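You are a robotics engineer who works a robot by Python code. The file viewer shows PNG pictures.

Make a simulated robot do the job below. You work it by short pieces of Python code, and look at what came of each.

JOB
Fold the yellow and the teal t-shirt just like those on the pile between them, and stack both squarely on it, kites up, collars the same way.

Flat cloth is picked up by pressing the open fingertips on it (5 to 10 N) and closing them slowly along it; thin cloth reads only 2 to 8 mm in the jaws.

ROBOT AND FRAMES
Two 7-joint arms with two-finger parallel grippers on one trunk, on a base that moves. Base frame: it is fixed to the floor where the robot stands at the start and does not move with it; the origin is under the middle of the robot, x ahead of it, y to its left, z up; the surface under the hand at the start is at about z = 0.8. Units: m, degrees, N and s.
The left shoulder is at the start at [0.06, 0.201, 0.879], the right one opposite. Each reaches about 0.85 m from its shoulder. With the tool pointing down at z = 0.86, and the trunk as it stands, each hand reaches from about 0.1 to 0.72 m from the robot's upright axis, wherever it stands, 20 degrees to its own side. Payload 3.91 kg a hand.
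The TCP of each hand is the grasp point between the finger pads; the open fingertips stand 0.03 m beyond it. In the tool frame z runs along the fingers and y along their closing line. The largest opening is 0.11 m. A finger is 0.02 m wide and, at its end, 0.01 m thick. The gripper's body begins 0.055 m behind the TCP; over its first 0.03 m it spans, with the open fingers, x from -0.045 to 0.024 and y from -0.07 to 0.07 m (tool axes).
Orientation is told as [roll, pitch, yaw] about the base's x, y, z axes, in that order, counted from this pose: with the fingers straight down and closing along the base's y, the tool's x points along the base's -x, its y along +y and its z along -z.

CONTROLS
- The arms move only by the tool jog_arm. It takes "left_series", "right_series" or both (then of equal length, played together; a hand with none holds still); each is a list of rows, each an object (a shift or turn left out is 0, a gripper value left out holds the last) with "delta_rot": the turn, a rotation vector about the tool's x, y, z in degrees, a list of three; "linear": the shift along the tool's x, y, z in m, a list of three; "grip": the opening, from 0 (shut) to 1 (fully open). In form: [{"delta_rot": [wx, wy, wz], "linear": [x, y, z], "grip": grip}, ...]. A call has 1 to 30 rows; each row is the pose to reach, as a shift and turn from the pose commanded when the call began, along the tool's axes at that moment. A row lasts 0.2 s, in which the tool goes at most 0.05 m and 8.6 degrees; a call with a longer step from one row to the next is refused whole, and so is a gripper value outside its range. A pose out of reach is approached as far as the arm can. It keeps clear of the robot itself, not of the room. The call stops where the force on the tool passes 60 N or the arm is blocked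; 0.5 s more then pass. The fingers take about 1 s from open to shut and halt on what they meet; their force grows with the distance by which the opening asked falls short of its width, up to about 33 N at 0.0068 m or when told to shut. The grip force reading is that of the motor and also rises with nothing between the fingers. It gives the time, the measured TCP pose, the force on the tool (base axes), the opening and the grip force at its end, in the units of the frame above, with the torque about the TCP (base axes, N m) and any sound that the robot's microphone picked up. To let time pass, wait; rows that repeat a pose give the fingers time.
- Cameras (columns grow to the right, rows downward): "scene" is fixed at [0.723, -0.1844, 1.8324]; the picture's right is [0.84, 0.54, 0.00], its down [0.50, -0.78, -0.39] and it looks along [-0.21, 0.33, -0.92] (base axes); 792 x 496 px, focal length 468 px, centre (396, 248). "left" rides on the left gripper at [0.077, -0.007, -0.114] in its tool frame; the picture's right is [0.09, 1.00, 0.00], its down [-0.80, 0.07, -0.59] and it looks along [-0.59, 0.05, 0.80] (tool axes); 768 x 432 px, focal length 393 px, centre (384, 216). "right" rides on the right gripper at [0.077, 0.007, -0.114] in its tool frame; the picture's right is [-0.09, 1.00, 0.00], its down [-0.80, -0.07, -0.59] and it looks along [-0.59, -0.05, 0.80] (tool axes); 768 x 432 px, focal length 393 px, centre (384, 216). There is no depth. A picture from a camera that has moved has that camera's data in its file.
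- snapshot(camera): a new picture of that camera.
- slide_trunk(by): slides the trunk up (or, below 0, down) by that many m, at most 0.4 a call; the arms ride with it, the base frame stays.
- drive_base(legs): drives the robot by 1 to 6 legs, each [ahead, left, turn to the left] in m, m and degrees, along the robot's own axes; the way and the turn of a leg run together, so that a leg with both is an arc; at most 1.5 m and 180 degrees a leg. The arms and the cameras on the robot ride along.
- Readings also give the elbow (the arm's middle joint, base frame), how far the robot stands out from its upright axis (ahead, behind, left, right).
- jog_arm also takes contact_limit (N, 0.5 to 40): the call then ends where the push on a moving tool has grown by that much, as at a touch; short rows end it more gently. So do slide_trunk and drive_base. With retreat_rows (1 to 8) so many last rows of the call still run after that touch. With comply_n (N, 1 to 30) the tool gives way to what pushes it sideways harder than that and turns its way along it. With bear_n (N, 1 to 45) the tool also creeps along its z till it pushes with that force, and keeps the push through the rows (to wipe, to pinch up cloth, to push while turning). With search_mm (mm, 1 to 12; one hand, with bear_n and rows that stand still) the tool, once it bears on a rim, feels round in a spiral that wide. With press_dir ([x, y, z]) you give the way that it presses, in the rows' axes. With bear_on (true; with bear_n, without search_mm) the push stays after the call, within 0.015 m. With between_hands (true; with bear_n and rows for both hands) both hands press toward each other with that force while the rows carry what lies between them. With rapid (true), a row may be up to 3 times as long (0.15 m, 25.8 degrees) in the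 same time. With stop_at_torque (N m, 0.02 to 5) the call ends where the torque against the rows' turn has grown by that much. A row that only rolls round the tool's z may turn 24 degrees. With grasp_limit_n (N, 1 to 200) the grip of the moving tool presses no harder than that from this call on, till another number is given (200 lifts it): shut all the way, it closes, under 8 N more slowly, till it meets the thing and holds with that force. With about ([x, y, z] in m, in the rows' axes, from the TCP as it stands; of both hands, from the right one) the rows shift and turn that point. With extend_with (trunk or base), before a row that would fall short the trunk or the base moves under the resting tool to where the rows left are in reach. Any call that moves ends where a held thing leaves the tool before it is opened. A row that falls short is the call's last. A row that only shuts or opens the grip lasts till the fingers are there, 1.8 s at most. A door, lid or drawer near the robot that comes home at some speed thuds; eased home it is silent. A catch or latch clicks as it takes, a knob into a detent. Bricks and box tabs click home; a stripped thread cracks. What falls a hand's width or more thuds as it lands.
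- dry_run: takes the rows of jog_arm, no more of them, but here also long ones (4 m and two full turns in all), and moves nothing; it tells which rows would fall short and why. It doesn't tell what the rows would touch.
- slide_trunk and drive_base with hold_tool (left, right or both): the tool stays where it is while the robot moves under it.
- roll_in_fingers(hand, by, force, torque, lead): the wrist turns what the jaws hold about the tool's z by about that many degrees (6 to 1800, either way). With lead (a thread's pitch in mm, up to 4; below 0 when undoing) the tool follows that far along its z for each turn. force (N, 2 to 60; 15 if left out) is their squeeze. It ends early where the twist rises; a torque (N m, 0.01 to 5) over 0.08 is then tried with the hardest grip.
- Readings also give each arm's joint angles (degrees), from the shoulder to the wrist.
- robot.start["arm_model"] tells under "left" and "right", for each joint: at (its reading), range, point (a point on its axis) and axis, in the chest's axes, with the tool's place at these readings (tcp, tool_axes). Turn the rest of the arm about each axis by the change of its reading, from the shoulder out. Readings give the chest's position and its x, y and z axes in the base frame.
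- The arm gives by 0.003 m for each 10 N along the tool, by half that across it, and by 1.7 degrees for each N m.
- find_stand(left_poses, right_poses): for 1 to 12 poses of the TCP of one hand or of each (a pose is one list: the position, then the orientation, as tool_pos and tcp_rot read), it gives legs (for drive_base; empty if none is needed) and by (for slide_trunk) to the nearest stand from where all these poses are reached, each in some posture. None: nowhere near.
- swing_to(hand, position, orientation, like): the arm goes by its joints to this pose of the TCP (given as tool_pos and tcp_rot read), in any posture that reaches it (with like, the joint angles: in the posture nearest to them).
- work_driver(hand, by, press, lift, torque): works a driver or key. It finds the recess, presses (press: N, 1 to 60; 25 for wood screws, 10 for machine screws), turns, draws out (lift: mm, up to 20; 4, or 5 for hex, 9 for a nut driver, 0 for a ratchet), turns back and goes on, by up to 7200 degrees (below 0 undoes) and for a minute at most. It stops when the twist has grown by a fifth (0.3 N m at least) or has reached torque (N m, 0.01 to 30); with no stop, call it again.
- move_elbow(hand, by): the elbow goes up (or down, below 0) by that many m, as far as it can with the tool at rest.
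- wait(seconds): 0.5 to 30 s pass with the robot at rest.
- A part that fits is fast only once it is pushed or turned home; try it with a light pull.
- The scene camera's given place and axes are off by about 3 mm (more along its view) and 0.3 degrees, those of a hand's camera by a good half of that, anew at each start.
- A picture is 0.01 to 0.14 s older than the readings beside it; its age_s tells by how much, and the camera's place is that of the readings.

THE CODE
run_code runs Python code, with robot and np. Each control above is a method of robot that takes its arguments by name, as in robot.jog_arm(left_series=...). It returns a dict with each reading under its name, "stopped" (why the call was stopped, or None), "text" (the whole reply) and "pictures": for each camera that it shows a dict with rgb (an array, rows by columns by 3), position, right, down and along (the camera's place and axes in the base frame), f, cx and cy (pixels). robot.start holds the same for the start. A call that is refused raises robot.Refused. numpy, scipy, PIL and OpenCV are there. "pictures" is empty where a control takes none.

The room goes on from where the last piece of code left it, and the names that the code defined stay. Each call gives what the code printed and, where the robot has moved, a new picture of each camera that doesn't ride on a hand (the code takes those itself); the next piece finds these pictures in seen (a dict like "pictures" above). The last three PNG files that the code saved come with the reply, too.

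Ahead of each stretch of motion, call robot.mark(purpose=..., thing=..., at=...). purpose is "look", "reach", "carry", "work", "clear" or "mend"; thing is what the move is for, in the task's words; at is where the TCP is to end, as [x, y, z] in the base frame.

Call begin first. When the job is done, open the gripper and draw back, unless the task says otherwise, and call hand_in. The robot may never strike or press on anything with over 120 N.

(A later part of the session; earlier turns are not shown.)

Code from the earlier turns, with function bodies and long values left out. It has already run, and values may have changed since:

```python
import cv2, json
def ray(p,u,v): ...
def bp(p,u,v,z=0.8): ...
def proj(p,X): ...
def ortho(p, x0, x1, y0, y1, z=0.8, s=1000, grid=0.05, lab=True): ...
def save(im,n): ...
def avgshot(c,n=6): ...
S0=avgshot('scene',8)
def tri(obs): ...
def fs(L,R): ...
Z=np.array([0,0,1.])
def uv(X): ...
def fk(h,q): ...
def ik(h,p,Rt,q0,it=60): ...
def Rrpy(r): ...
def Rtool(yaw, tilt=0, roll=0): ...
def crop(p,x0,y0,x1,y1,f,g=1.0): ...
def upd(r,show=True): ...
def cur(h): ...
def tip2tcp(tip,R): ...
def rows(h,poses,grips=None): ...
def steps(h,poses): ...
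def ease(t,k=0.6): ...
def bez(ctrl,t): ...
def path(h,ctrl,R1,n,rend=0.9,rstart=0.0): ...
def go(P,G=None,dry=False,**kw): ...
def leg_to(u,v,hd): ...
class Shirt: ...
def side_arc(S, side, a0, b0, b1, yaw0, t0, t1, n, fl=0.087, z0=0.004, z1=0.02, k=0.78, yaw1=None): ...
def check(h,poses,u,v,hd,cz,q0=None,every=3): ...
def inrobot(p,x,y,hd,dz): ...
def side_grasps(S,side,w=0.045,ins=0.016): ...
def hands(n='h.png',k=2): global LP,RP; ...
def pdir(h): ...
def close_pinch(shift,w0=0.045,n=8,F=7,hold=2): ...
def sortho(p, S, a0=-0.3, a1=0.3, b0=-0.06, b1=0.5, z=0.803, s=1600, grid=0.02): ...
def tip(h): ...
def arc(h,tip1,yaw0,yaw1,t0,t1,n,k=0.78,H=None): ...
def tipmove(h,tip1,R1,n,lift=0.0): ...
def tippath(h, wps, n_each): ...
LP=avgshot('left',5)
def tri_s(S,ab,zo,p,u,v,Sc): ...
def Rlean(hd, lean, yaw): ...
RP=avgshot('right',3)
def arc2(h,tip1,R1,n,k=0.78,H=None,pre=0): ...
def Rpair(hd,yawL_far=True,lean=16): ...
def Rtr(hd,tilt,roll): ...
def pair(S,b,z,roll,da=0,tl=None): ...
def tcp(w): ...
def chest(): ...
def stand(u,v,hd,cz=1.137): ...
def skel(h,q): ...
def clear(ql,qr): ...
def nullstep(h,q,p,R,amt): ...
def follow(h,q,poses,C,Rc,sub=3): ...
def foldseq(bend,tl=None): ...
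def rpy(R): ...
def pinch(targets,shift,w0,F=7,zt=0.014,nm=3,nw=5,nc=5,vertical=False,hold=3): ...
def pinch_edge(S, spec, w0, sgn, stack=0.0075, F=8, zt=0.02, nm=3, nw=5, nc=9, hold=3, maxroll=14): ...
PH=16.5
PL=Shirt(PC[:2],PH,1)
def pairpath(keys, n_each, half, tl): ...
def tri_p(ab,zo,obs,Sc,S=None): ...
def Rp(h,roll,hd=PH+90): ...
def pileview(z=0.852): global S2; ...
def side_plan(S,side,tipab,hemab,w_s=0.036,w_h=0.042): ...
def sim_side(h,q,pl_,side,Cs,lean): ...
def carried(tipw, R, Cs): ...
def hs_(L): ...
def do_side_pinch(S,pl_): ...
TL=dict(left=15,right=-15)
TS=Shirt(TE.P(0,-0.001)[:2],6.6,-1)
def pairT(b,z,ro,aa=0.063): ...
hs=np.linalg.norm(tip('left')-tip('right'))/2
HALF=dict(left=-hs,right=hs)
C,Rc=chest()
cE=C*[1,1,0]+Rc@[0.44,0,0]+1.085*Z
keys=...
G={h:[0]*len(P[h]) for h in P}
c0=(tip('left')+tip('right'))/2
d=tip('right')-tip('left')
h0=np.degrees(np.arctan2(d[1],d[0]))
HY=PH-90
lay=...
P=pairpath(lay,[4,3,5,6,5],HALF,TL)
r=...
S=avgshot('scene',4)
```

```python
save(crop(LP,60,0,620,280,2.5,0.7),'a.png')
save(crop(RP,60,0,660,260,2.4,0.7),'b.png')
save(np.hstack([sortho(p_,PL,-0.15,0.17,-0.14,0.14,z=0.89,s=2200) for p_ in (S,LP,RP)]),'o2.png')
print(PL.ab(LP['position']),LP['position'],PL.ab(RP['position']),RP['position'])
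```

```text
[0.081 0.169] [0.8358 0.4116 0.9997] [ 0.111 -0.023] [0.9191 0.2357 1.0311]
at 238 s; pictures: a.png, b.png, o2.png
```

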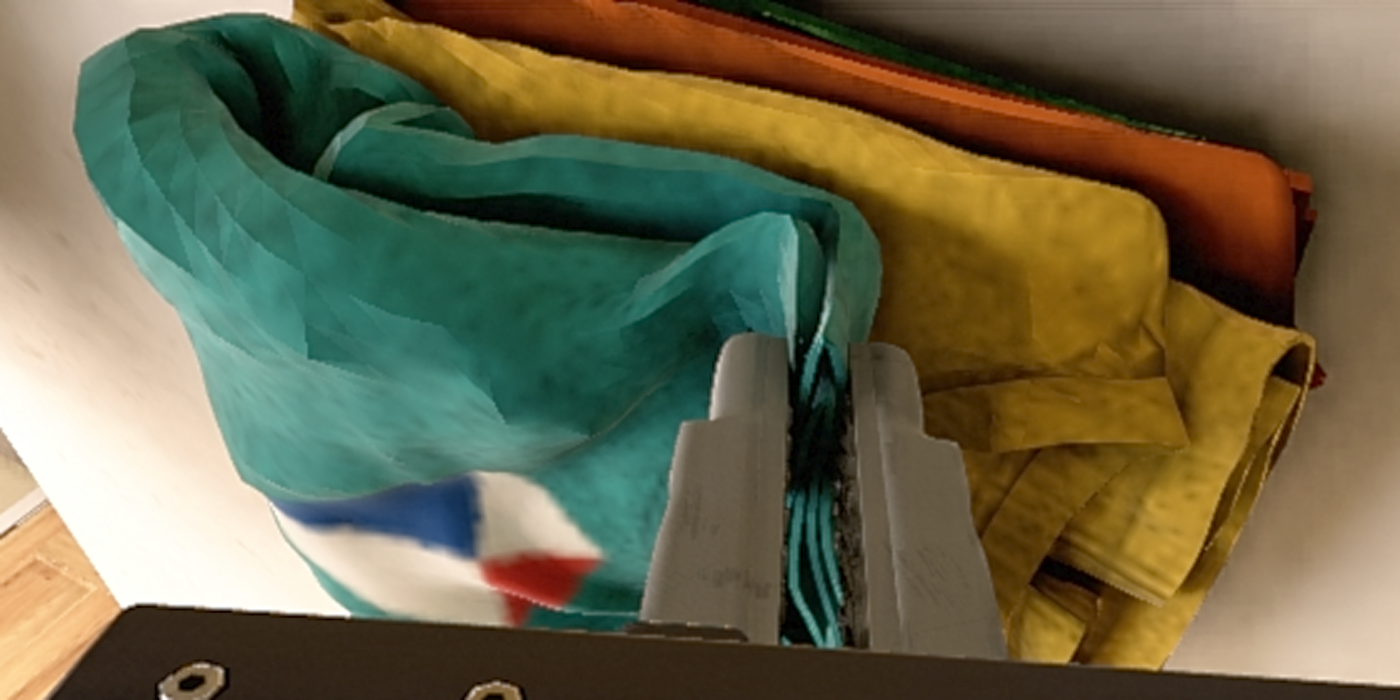

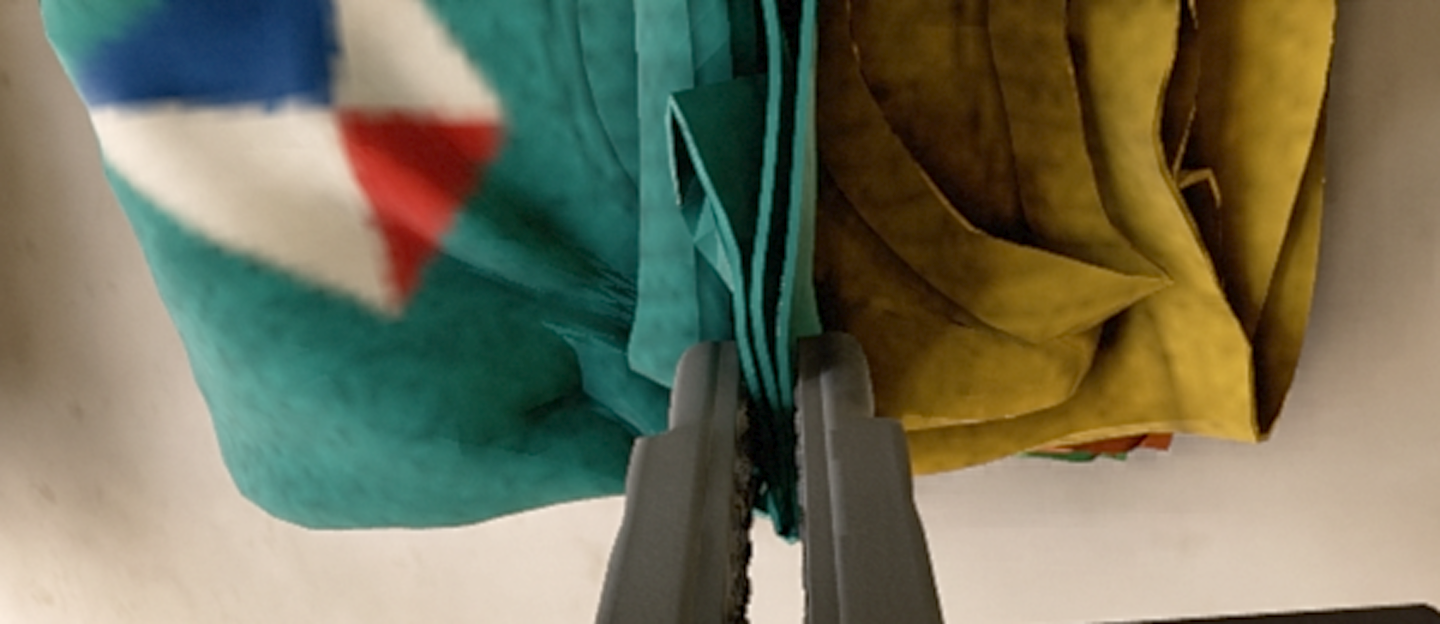

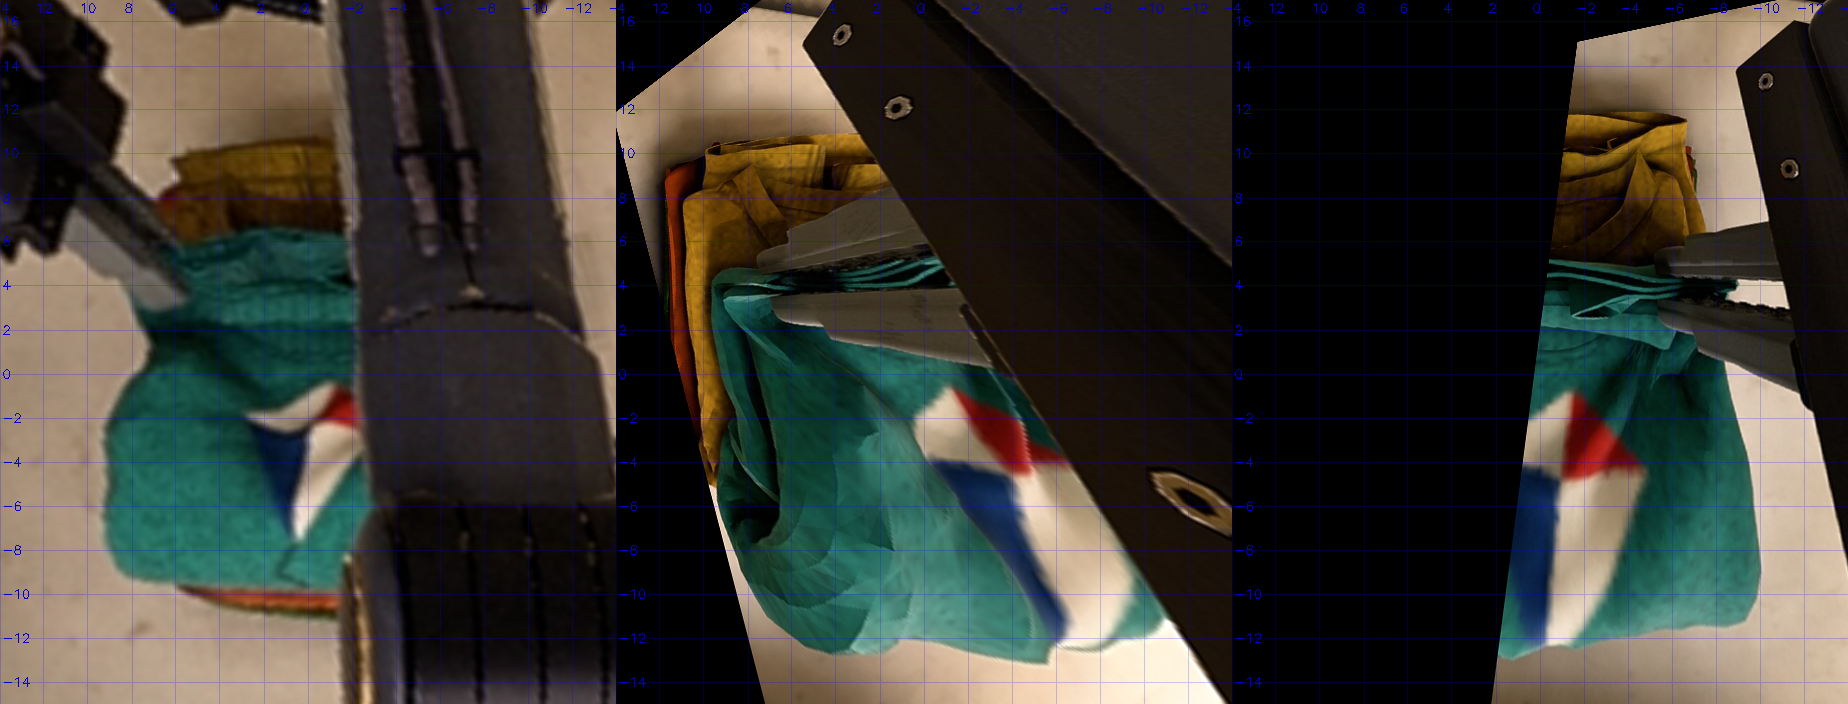

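```python
def Rq(h,roll): return Rtr(HY,TL[h],roll)
BB={'left':0.058,'right':-0.061}
robot.mark(purpose='carry',thing='teal t-shirt',at=list(map(float,PL.P(0.056,0,0.115))))
P={h:tipmove(h,PL.P(0.056,BB[h],0.087),Rq(h,-20),4) for h in BB}
for h in P:
    p,R=P[h][-1]; print(h,uv(p-0.205*R[:,2]))
r=go(P)
print(r['text'][:900])
S=avgshot('scene',4); hands()
save(np.hstack([crop(LP,60,0,620,280,1.6,0.7),crop(RP,60,0,620,280,1.6,0.7)]),'a.png')
save(np.hstack([sortho(p_,PL,-0.15,0.17,-0.14,0.14,z=0.89,s=2200) for p_ in (S,LP,RP)]),'o2.png')
```

```text
left [0.594 0.303]
right [0.632 0.065]
t 239.8 stopped: None
  left [0.8512, 0.3078, 0.9146] [-20.7, -13.9, -68.1] F [-0.3, -0.8, 0.3] w 0.0077 gf 9.9 q [13.5, 81.3, 53.1, 47.4, -51.9, 87.7, -55.1]
  right [0.889, 0.1785, 0.9143] [-20.7, 14.5, -79.0] F [-0.4, 0.5, -0.2] w 0.0077 gf 11.0 q [-5.8, 79.1, 5.8, 35.8, -7.8, 86.2, 101.7]
  base [0.2903, 0.1109, 11.8] chest z 1.1368 ["left joints allow a turn about the tool's z of: [120.0, -240.0]", "right joints allow a turn about the tool's z of: [80.0, -280.0]"]
clock: 239.8
left_tool_pos: [0.8512, 0.3078, 0.9146]
left_tcp_rot: [-20.7, -13.9, -68.1]
left_force: [-0.3, -0.8, 0.3]
left_wrist_torque: [0.04, -0.06, 0.01]
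left_grip_width: 0.0077
left_grasp_force: 9.9
left_joint angles: [13.5, 81.3, 53.1, 47.4, -51.9, 87.7, -55.1]
left_elbow: [0.606, 0.472, 1.158]
right_tool_pos: [0.889, 0.1785, 0.9143]
right_tcp_rot: [-20.7, 14.5, -79.0]
right_force: [-0.4, 0.5, -0.2]
right_wrist_torque: [0.0, 0.05, 0.01]
right_grip_width: 0.0077
right_grasp_force: 11.0
right_joint angles: [-5.8, 79.1, 5.8, 35.8, -7.8, 86.2, 101.7]
right_elbow: [0.711, 0.0, 1.209]
left joints allow a turn about the tool's z of: [120.0, -240.0]
right joints allow a turn about the tool's z of: [80.0, -280.0]
trunk travel left (down, up): [-0.581, 0.009]
robot x, y, heading: [0.2903, 0.1109, 11.8]
stands out: [0.73, 0.29, 0.37, 0.29]
chest position: [0.2928, 0.1083, 1.1368]
chest axes:
at 240 s; pictures: scene, h.png, a.png, o2.png
```

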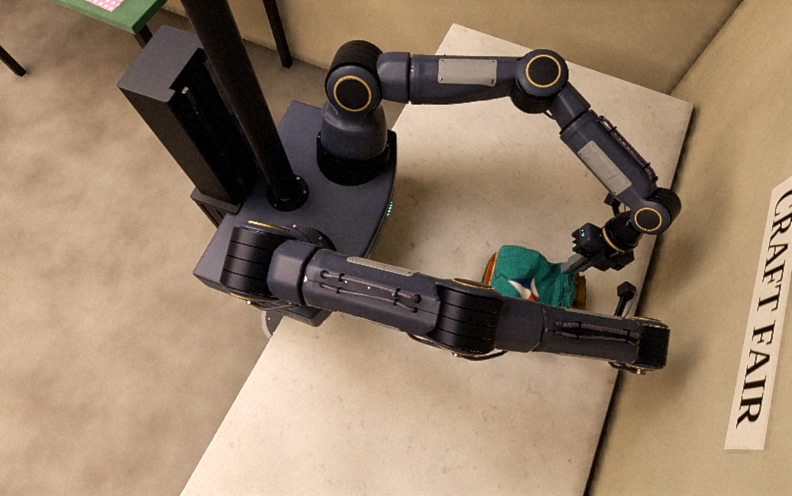

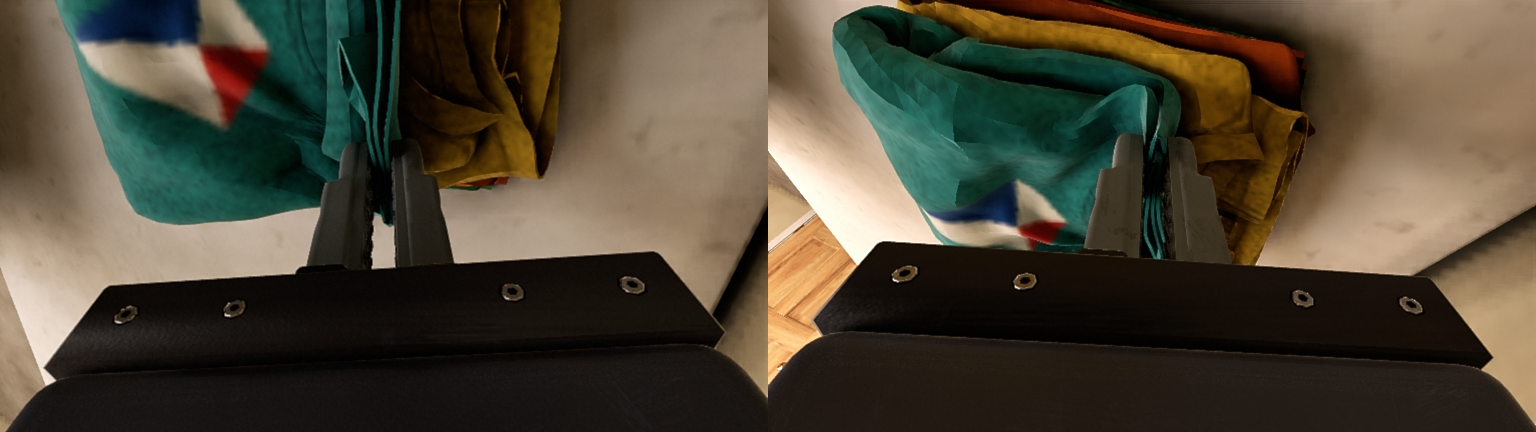

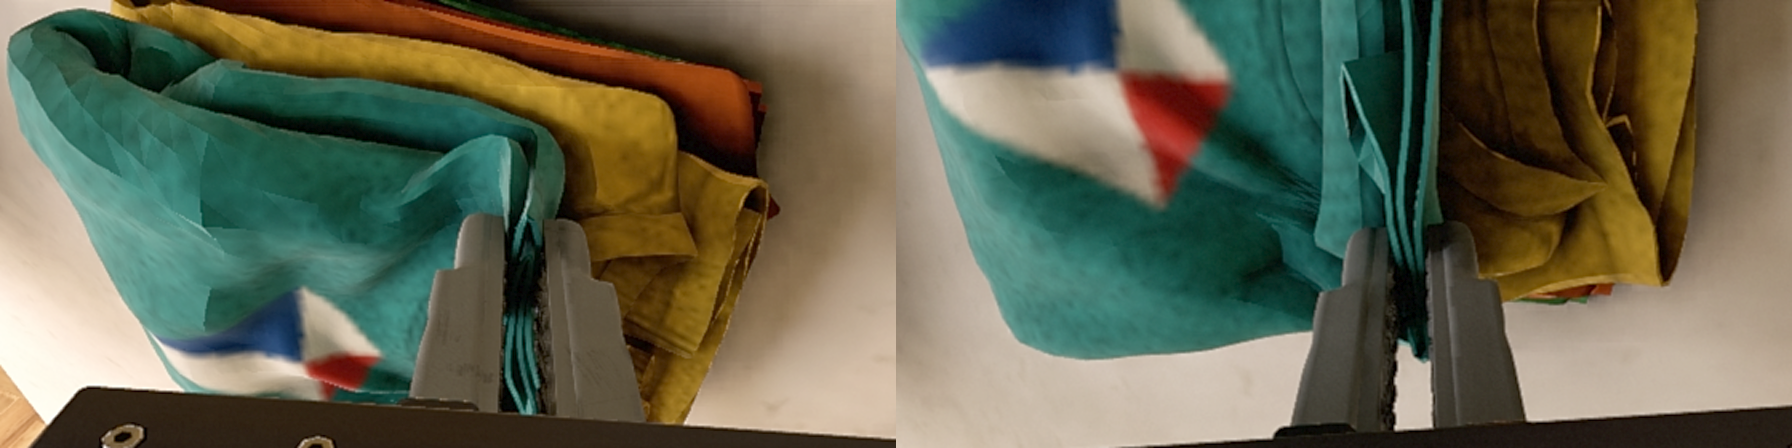

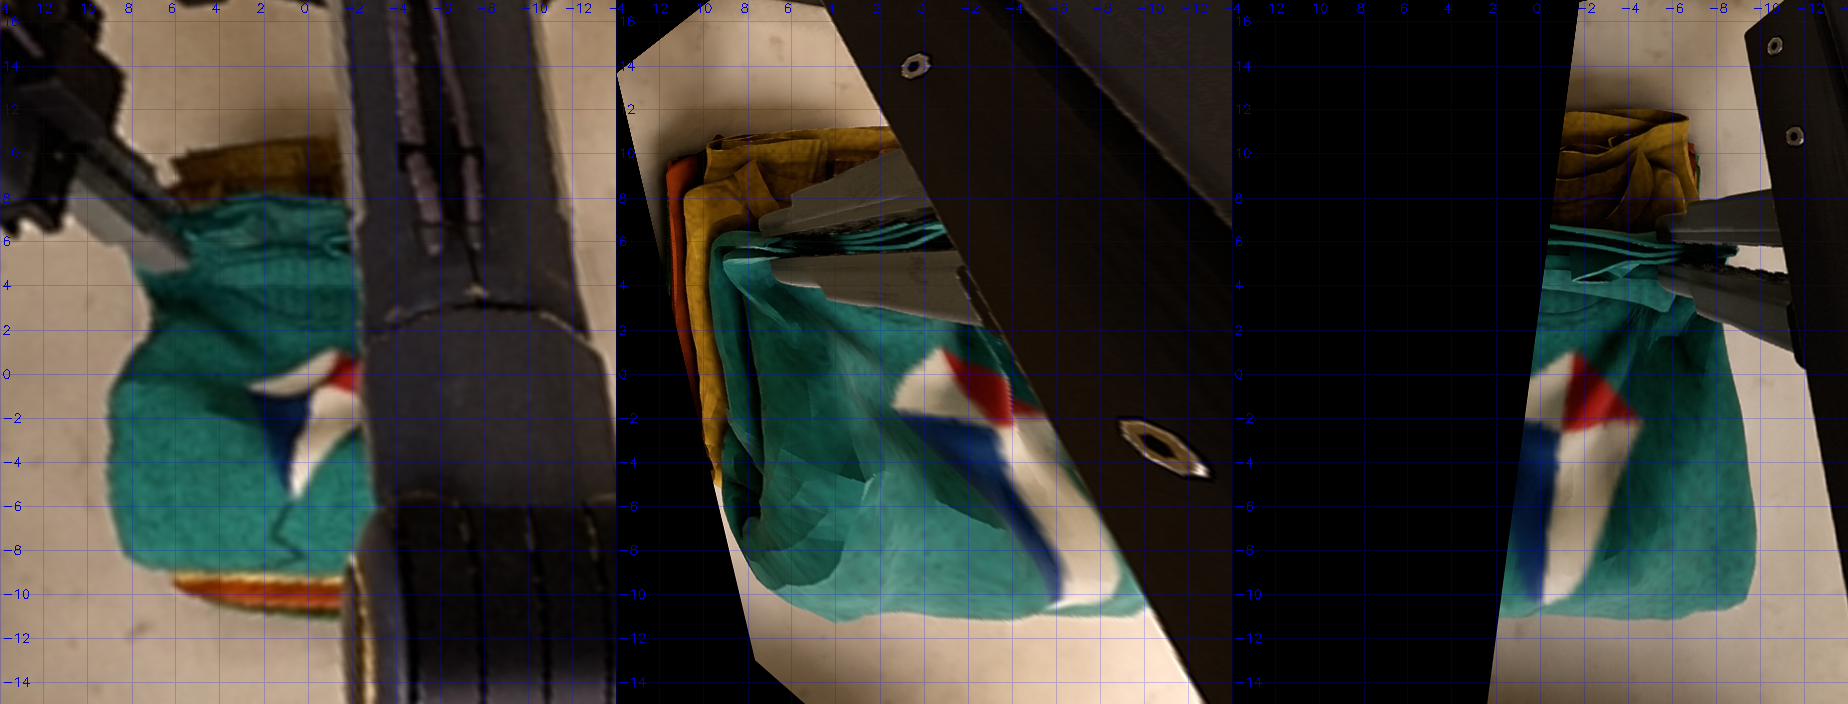

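```python
robot.mark(purpose='clear',thing='teal t-shirt',at=list(map(float,PL.P(0.138,0,0.16))))
P={h:tippath(h,[(PL.P(0.059,BB[h],0.087),Rq(h,-19)),(PL.P(0.085,BB[h],0.085),Rq(h,-12)),(PL.P(0.13,BB[h],0.083),Rq(h,0)),(PL.P(0.138,BB[h],0.135),Rq(h,3))],[3,4,5,3]) for h in BB}
G={h:[0.024]*15 for h in BB}
for h in P:
    print(h,max(uv(p-0.205*R[:,2])[0] for p,R in P[h]))
r=go(P,G,dry=True)
```

```text
left 0.594
right 0.632
{'left': [0.024, 2.4], 'right': [0.024, 2.4]}
every row is in reach
at 240 s; pictures: scene
```

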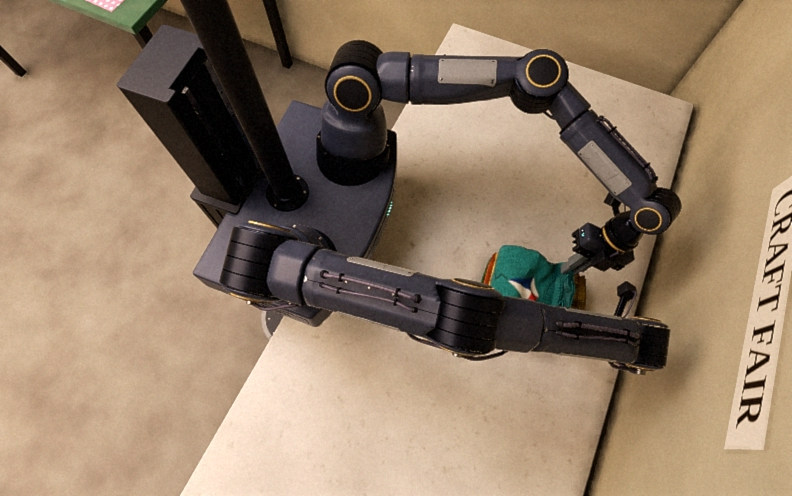

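```python
r=go(P,G)
S=avgshot('scene',4); hands()
save(crop(S,465,230,600,350,8),'a.png')
save(np.hstack([sortho(p_,PL,-0.15,0.17,-0.14,0.14,z=0.885,s=2200) for p_ in (S,LP,RP)]),'o2.png')
```

```text
t 243.4 stopped: None
  left [0.918, 0.3279, 0.9639] [3.0, -15.3, -74.3] F [0.2, -0.3, 0.4] w 0.0236 gf 0.0 q [12.8, 74.3, 53.2, 51.1, -60.0, 72.4, -56.9]
  right [0.9555, 0.1986, 0.9645] [3.3, 14.8, -72.5] F [-0.2, 0.3, -0.3] w 0.0236 gf 0.3 q [-7.6, 71.4, 6.6, 40.7, -12.5, 67.3, 98.8]
  base [0.2902, 0.1109, 11.8] chest z 1.1366 ["left joints allow a turn about the tool's z of: [110.0, -240.0]", "right joints allow a turn about the tool's z of: [80.0, -280.0]"]
at 243 s; pictures: scene, h.png, a.png, o2.png
```

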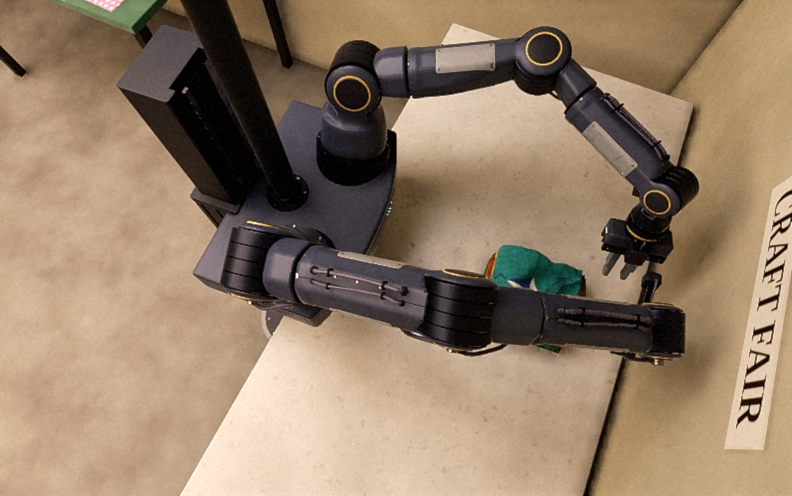

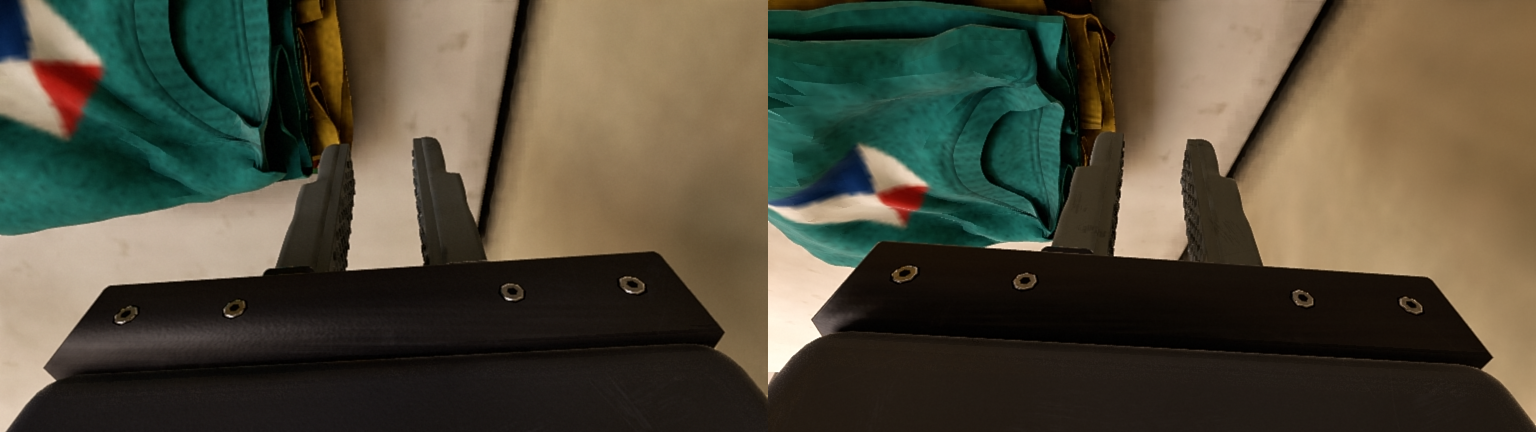

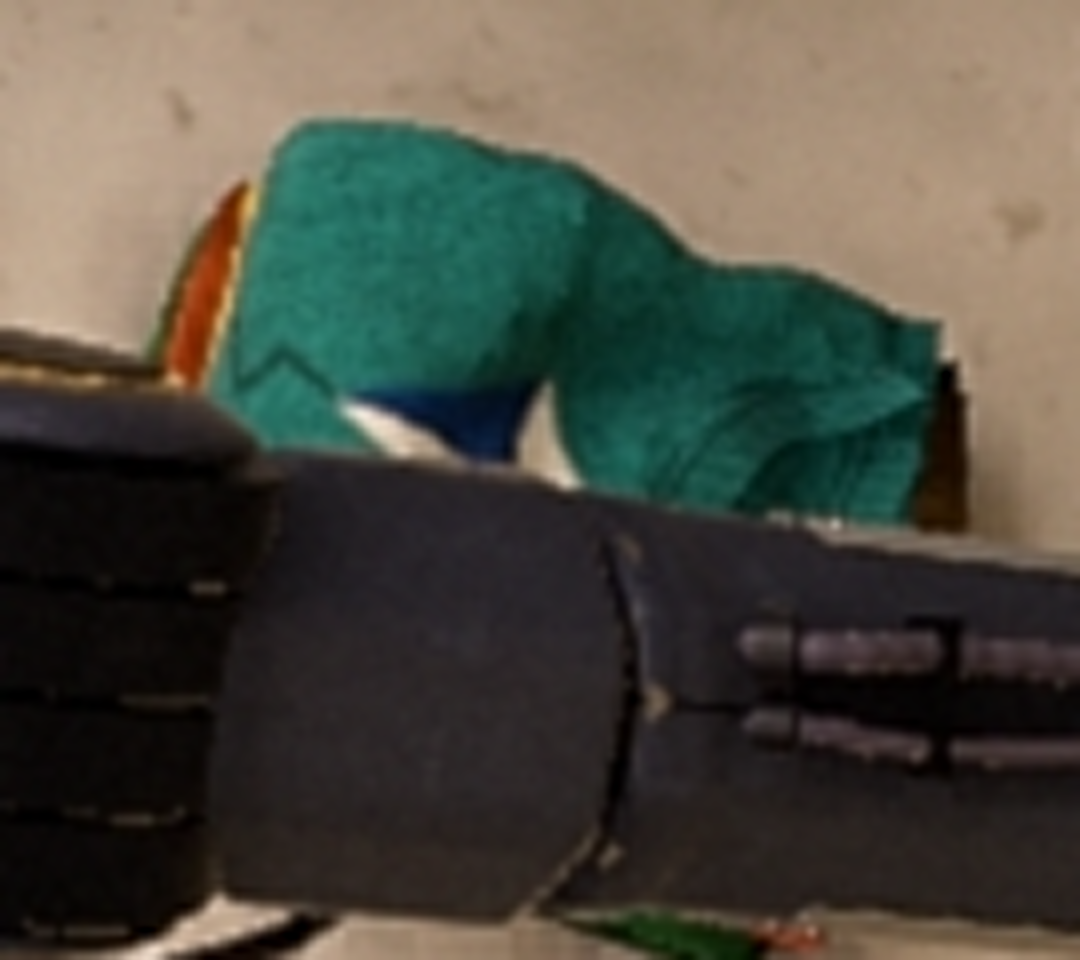

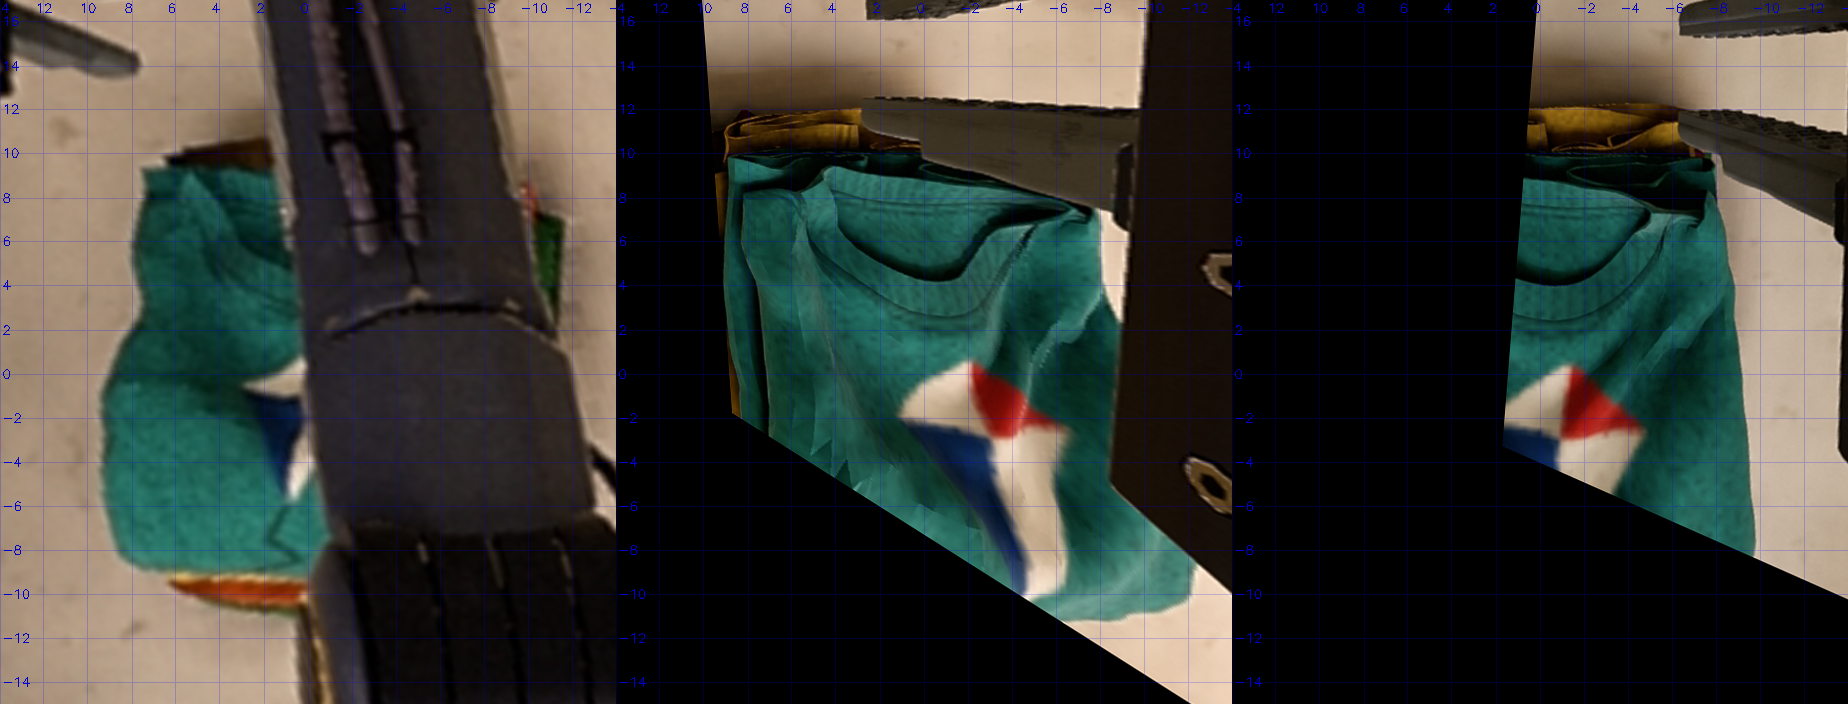

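```python
def grid_(p,x0,y0,x1,y1,f,g=0.7,st=20):
    im=crop(p,x0,y0,x1,y1,f,g).copy()
    for x in range((x0//st+1)*st,x1,st):
        cv2.line(im,(int((x-x0)*f),0),(int((x-x0)*f),10),(255,255,0),1); cv2.putText(im,str(x),(int((x-x0)*f)-10,22),0,.4,(255,255,0),1)
    for y in range((y0//st+1)*st,y1,st):
        cv2.line(im,(0,int((y-y0)*f)),(10,int((y-y0)*f)),(255,255,0),1); cv2.putText(im,str(y),(12,int((y-y0)*f)+4),0,.4,(255,255,0),1)
    return im
save(grid_(LP,0,0,380,280,3.5),'a.png'); save(grid_(RP,0,0,380,260,3.5),'b.png')
for nm,l,r_ in [('kite c',(107,191),(33,61)),('kite top',(161,186),(103,70)),('kite right',(138,226),(68,139))]:
    X,res=tri([(LP,*l),(RP,*r_)]); print(nm,PL.ab(X),round(X[2],3),res)
```

```text
kite c [-0.016 -0.011] 0.9 [array([-1.6,  0.5]), array([ 2.3, -0. ])]
kite top [ 0.008 -0.016] 0.89 [array([-2.5,  0.7]), array([ 3.4, -0.1])]
kite right [-0.014 -0.046] 0.899 [array([-2.3,  0.9]), array([ 3.4, -0.3])]
at 243 s; pictures: a.png, b.png
```

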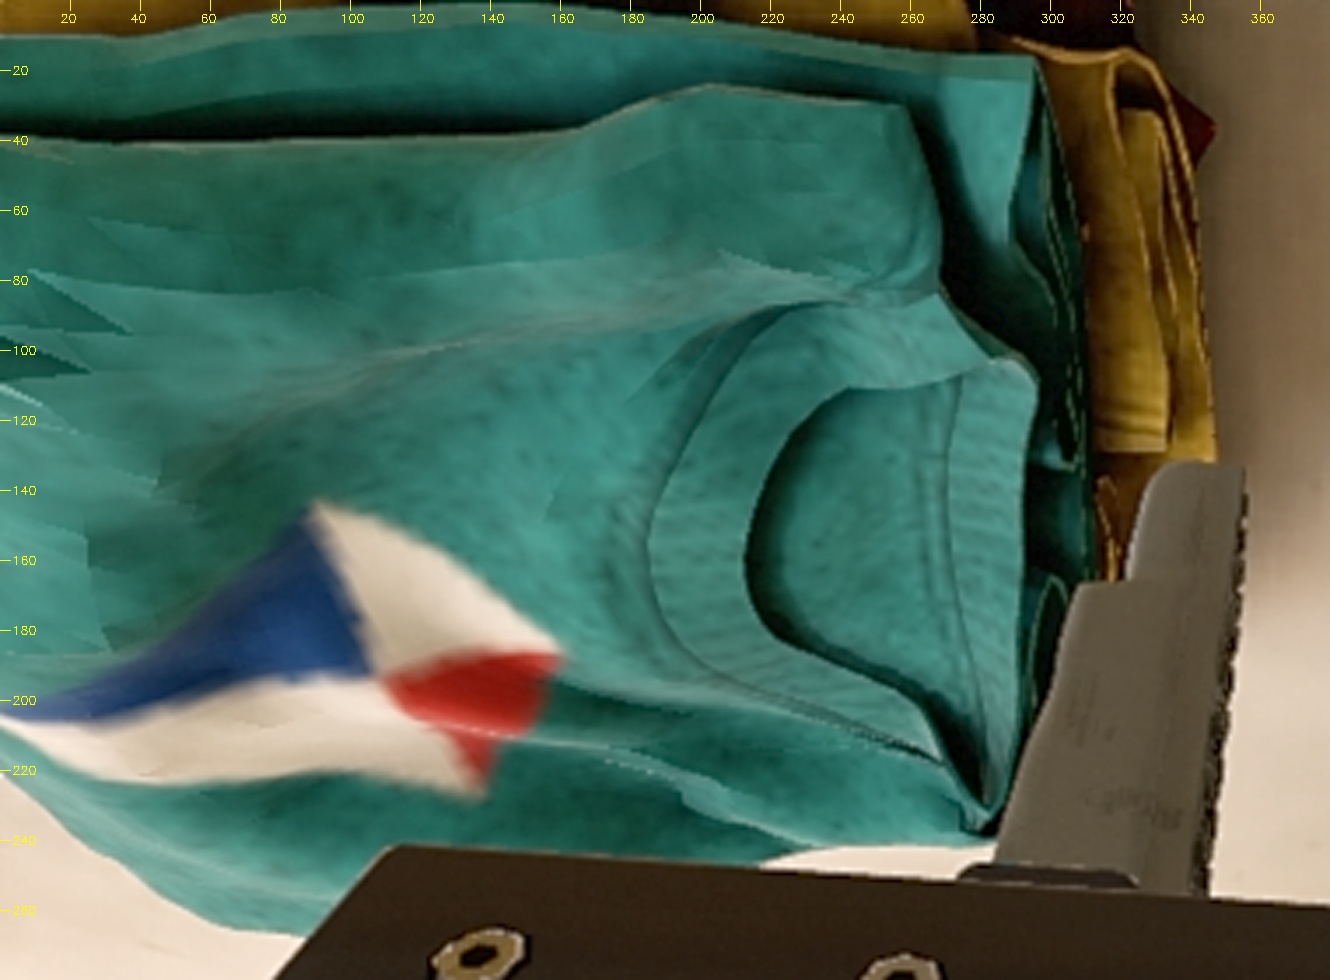

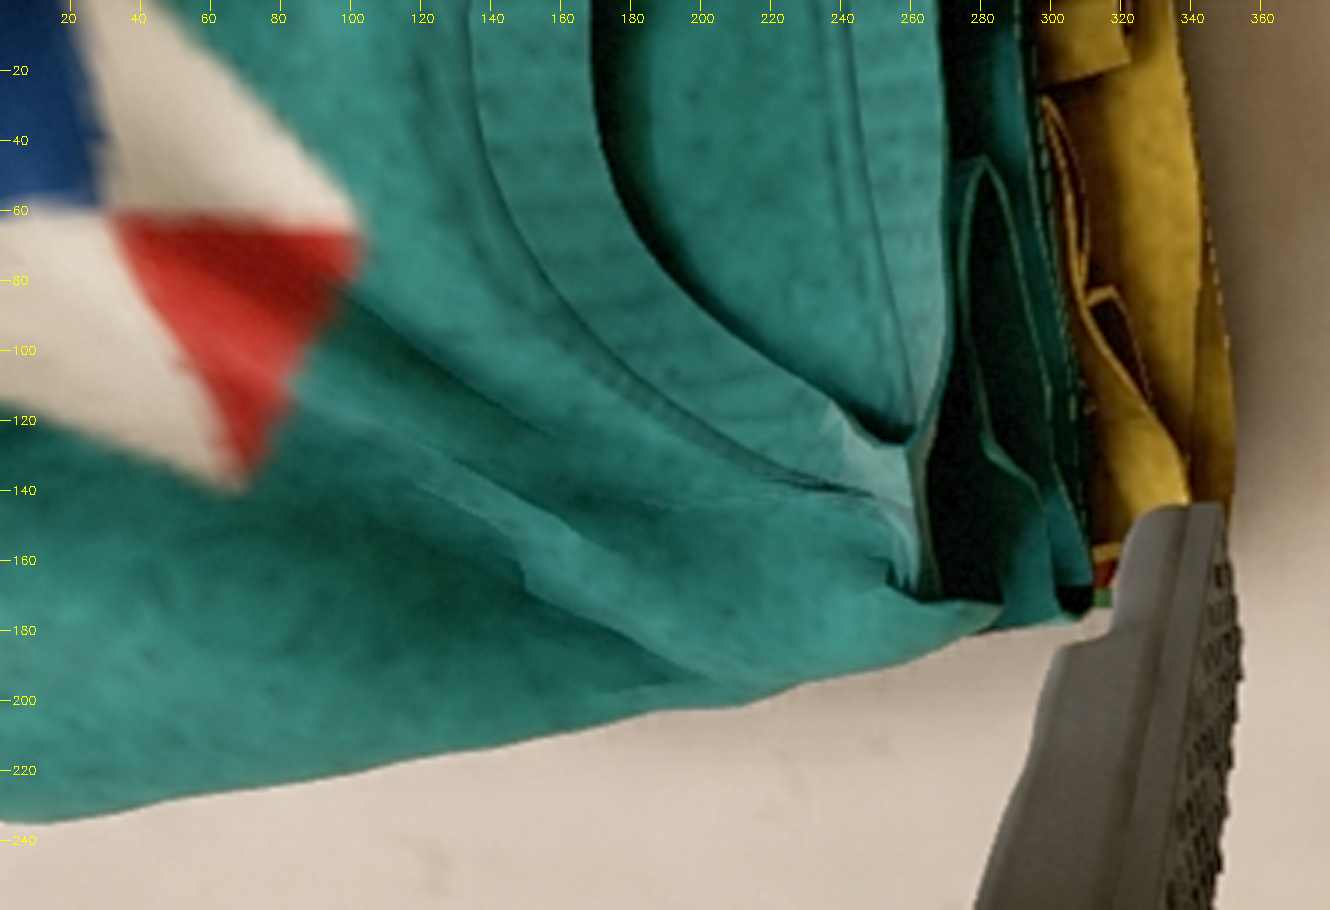

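```python
sc=lambda x,y:(S,465+x/8,230+y/8)
for nm,obs in [('kite tail',[(LP,-2,204),sc(338,400)]),('kite left',[(LP,90,143),sc(548,378)]),('hem L corner',[(LP,296,16),sc(942,324)]),('collar pt L',[(LP,292,103),sc(925,398)]),
               ('collar pt R',[(LP,282,232),(RP,260,127)]),('shoulder L',[(LP,258,30),sc(885,320)])]:
    X,res=tri(obs); print(nm,PL.ab(X),round(X[2],3),res)
save(np.hstack([sortho(S0,PL,-0.15,0.17,-0.14,0.14,z=0.836,s=2200),sortho(S,PL,-0.15,0.17,-0.14,0.14,z=0.9,s=2200)]),'o2.png')
```

```text
kite tail [-0.062 -0.005] 0.916 [array([-3.1, -0.7]), array([0.3, 0.5])]
kite left [-0.008  0.025] 0.898 [array([-0.3, -0.1]), array([0. , 0.1])]
hem L corner [0.097 0.082] 0.871 [array([1.6, 0.9]), array([-0.3, -0.2])]
collar pt L [0.092 0.05 ] 0.89 [array([-3.5, -1.6]), array([0.7, 0.5])]
collar pt R [ 0.078 -0.049] 0.898 [array([-0.4,  0.1]), array([ 0.6, -0.1])]
shoulder L [0.08  0.077] 0.876 [array([2.1, 1.2]), array([-0.4, -0.3])]
at 243 s; pictures: o2.png
```

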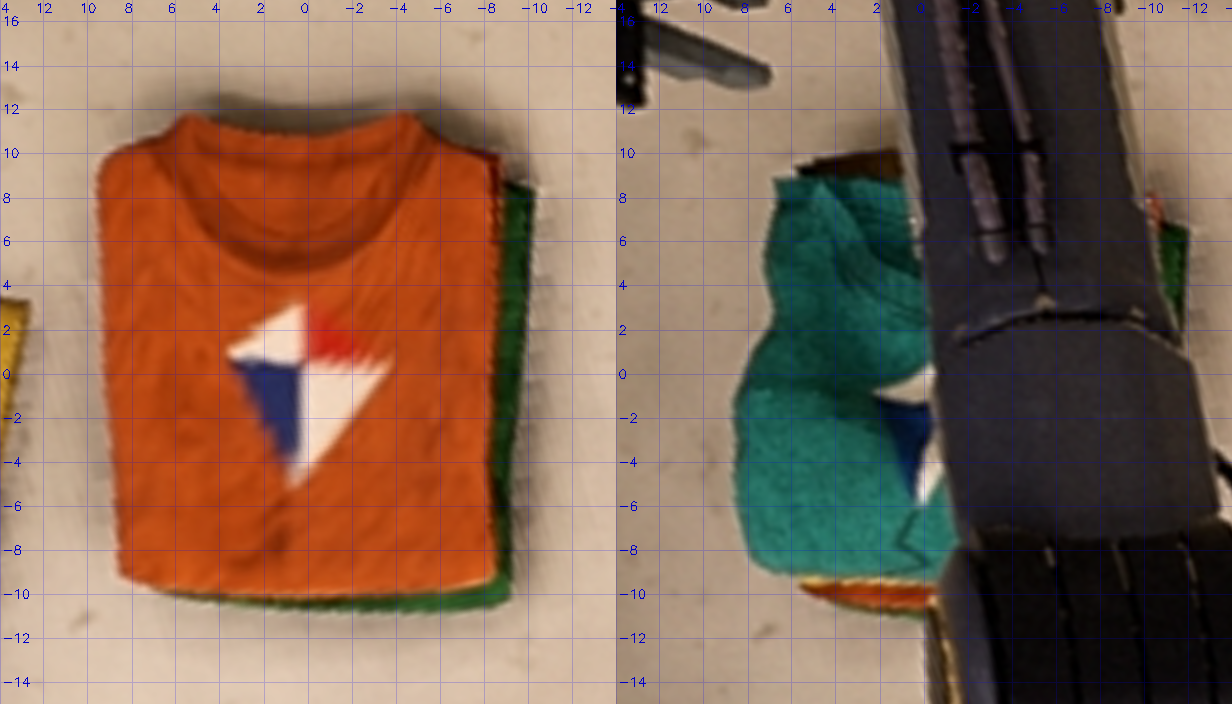

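```python
BS={'left':0.058,'right':-0.062}
robot.mark(purpose='reach',thing='teal t-shirt',at=list(map(float,PL.P(0.04,0,0.10))))
P={h:tippath(h,[(PL.P(0.075,BS[h],0.125),Rq(h,0)),(PL.P(0.04,BS[h],0.098),Rq(h,0))],[3,3]) for h in BS}
r=go(P)
P={h:tipmove(h,PL.P(0.04,BS[h],0.058),Rq(h,0),8) for h in BS}
r=go(P,contact_limit=1.5)
for h in BS: print(h,PL.ab(tip(h)),tip(h)[2])
hands()
```

```text
t 245.0 stopped: None
  left [0.8252, 0.3006, 0.9264] [0.2, -14.8, -73.6] F [-0.1, -0.2, 0.2] w 0.0236 gf 0.0 q [21.7, 68.9, 51.9, 79.2, -63.4, 62.6, -41.6]
  right [0.8644, 0.1709, 0.9271] [0.1, 15.1, -73.4] F [0.2, 0.0, -0.4] w 0.0236 gf 0.1 q [-6.1, 60.1, 5.3, 72.3, -12.2, 50.1, 102.4]
  base [0.2903, 0.1109, 11.8] chest z 1.1366 ["left joints allow a turn about the tool's z of: [130.0, -280.0]", "right joints allow a turn about the tool's z of: [100.0, -300.0]"]
t 247.2 stopped: stopped in row 8 (left hand): the force on the tool changed by as much as was asked; the commanded pose now lies on the row's line, as far along as the tool got
  left [0.8258, 0.2997, 0.8957] [0.1, -14.8, -73.6] F [-0.2, -0.1, 1.5] w 0.0236 gf 0.0 q [21.6, 71.7, 49.5, 78.5, -64.9, 59.7, -41.9]
  right [0.8637, 0.1703, 0.8953] [-0.1, 15.1, -73.5] F [0.1, -0.3, 1.1] w 0.0236 gf 0.1 q [-5.3, 63.5, 4.6, 71.9, -12.2, 47.1, 101.5]
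  base [0.2903, 0.1109, 11.8] chest z 1.1366 ["left joints allow a turn about the tool's z of: [130.0, -280.0]", "right joints allow a turn about the tool's z of: [110.0, -300.0]", "stopped in row 8 (left hand): the force on the tool changed by as much as was asked; the commanded pose now lies on the row's line, as far along as the tool got"]
left [0.04  0.057] 0.866695342518542
right [ 0.039 -0.062] 0.8663358651885793
at 247 s; pictures: scene, h.png
```

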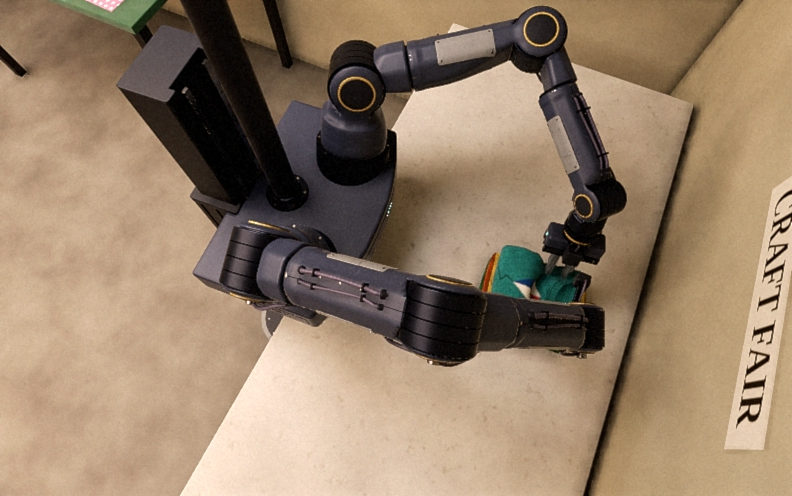

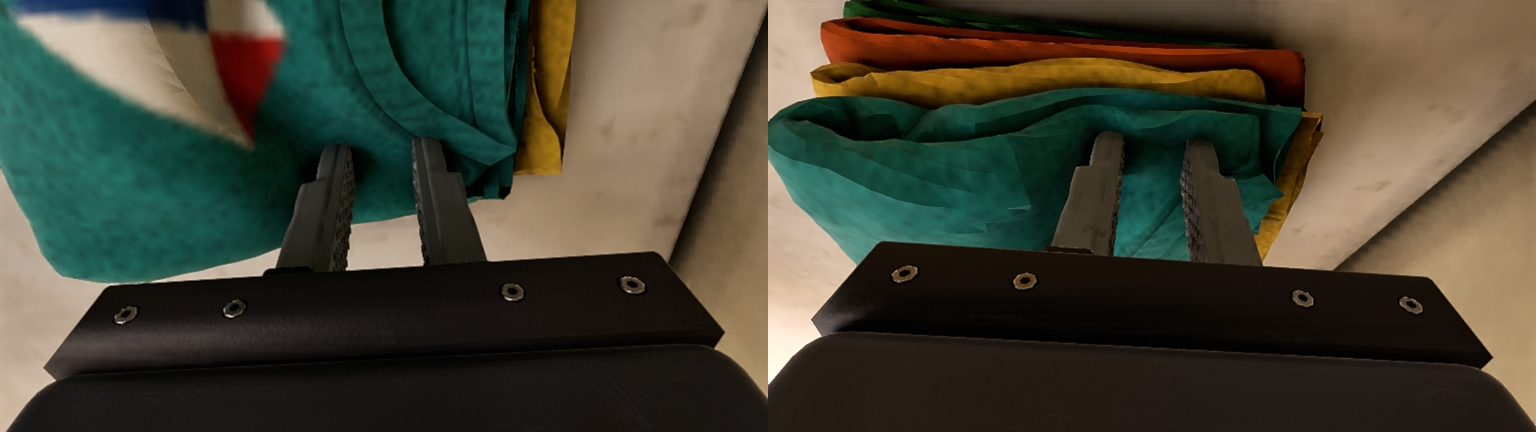

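```python
robot.mark(purpose='work',thing='teal t-shirt',at=list(map(float,PL.P(0.06,0,0.097))))
LPa,RPa=LP,RP
P={h:tippath(h,[(PL.P(0.045,BS[h],0.068),Rq(h,0)),(PL.P(0.06,BS[h],0.068),Rq(h,0))],[2,4]) for h in BS}
r=go(P)
S=avgshot('scene',4); hands()
save(np.hstack([sortho(p_,PL,-0.15,0.17,-0.14,0.14,z=0.87,s=2200) for p_ in (S,LPa,LP)]),'o2.png')
save(np.hstack([sortho(p_,PL,-0.15,0.17,-0.14,0.14,z=0.87,s=2200) for p_ in (RPa,RP)]),'a.png')
```

```text
t 248.9 stopped: None
  left [0.8443, 0.3068, 0.8975] [0.1, -15.3, -73.6] F [-0.7, -0.4, 0.5] w 0.0236 gf 0.3 q [20.7, 73.1, 49.9, 73.3, -63.5, 61.4, -45.6]
  right [0.8828, 0.1768, 0.8964] [-0.2, 14.8, -73.8] F [-0.7, -0.1, 0.4] w 0.0236 gf 0.0 q [-5.7, 66.2, 4.4, 65.6, -11.9, 50.8, 101.1]
  base [0.2902, 0.1109, 11.8] chest z 1.1366 ["left joints allow a turn about the tool's z of: [130.0, -280.0]", "right joints allow a turn about the tool's z of: [100.0, -300.0]"]
at 251 s; pictures: scene, h.png, o2.png, a.png
```

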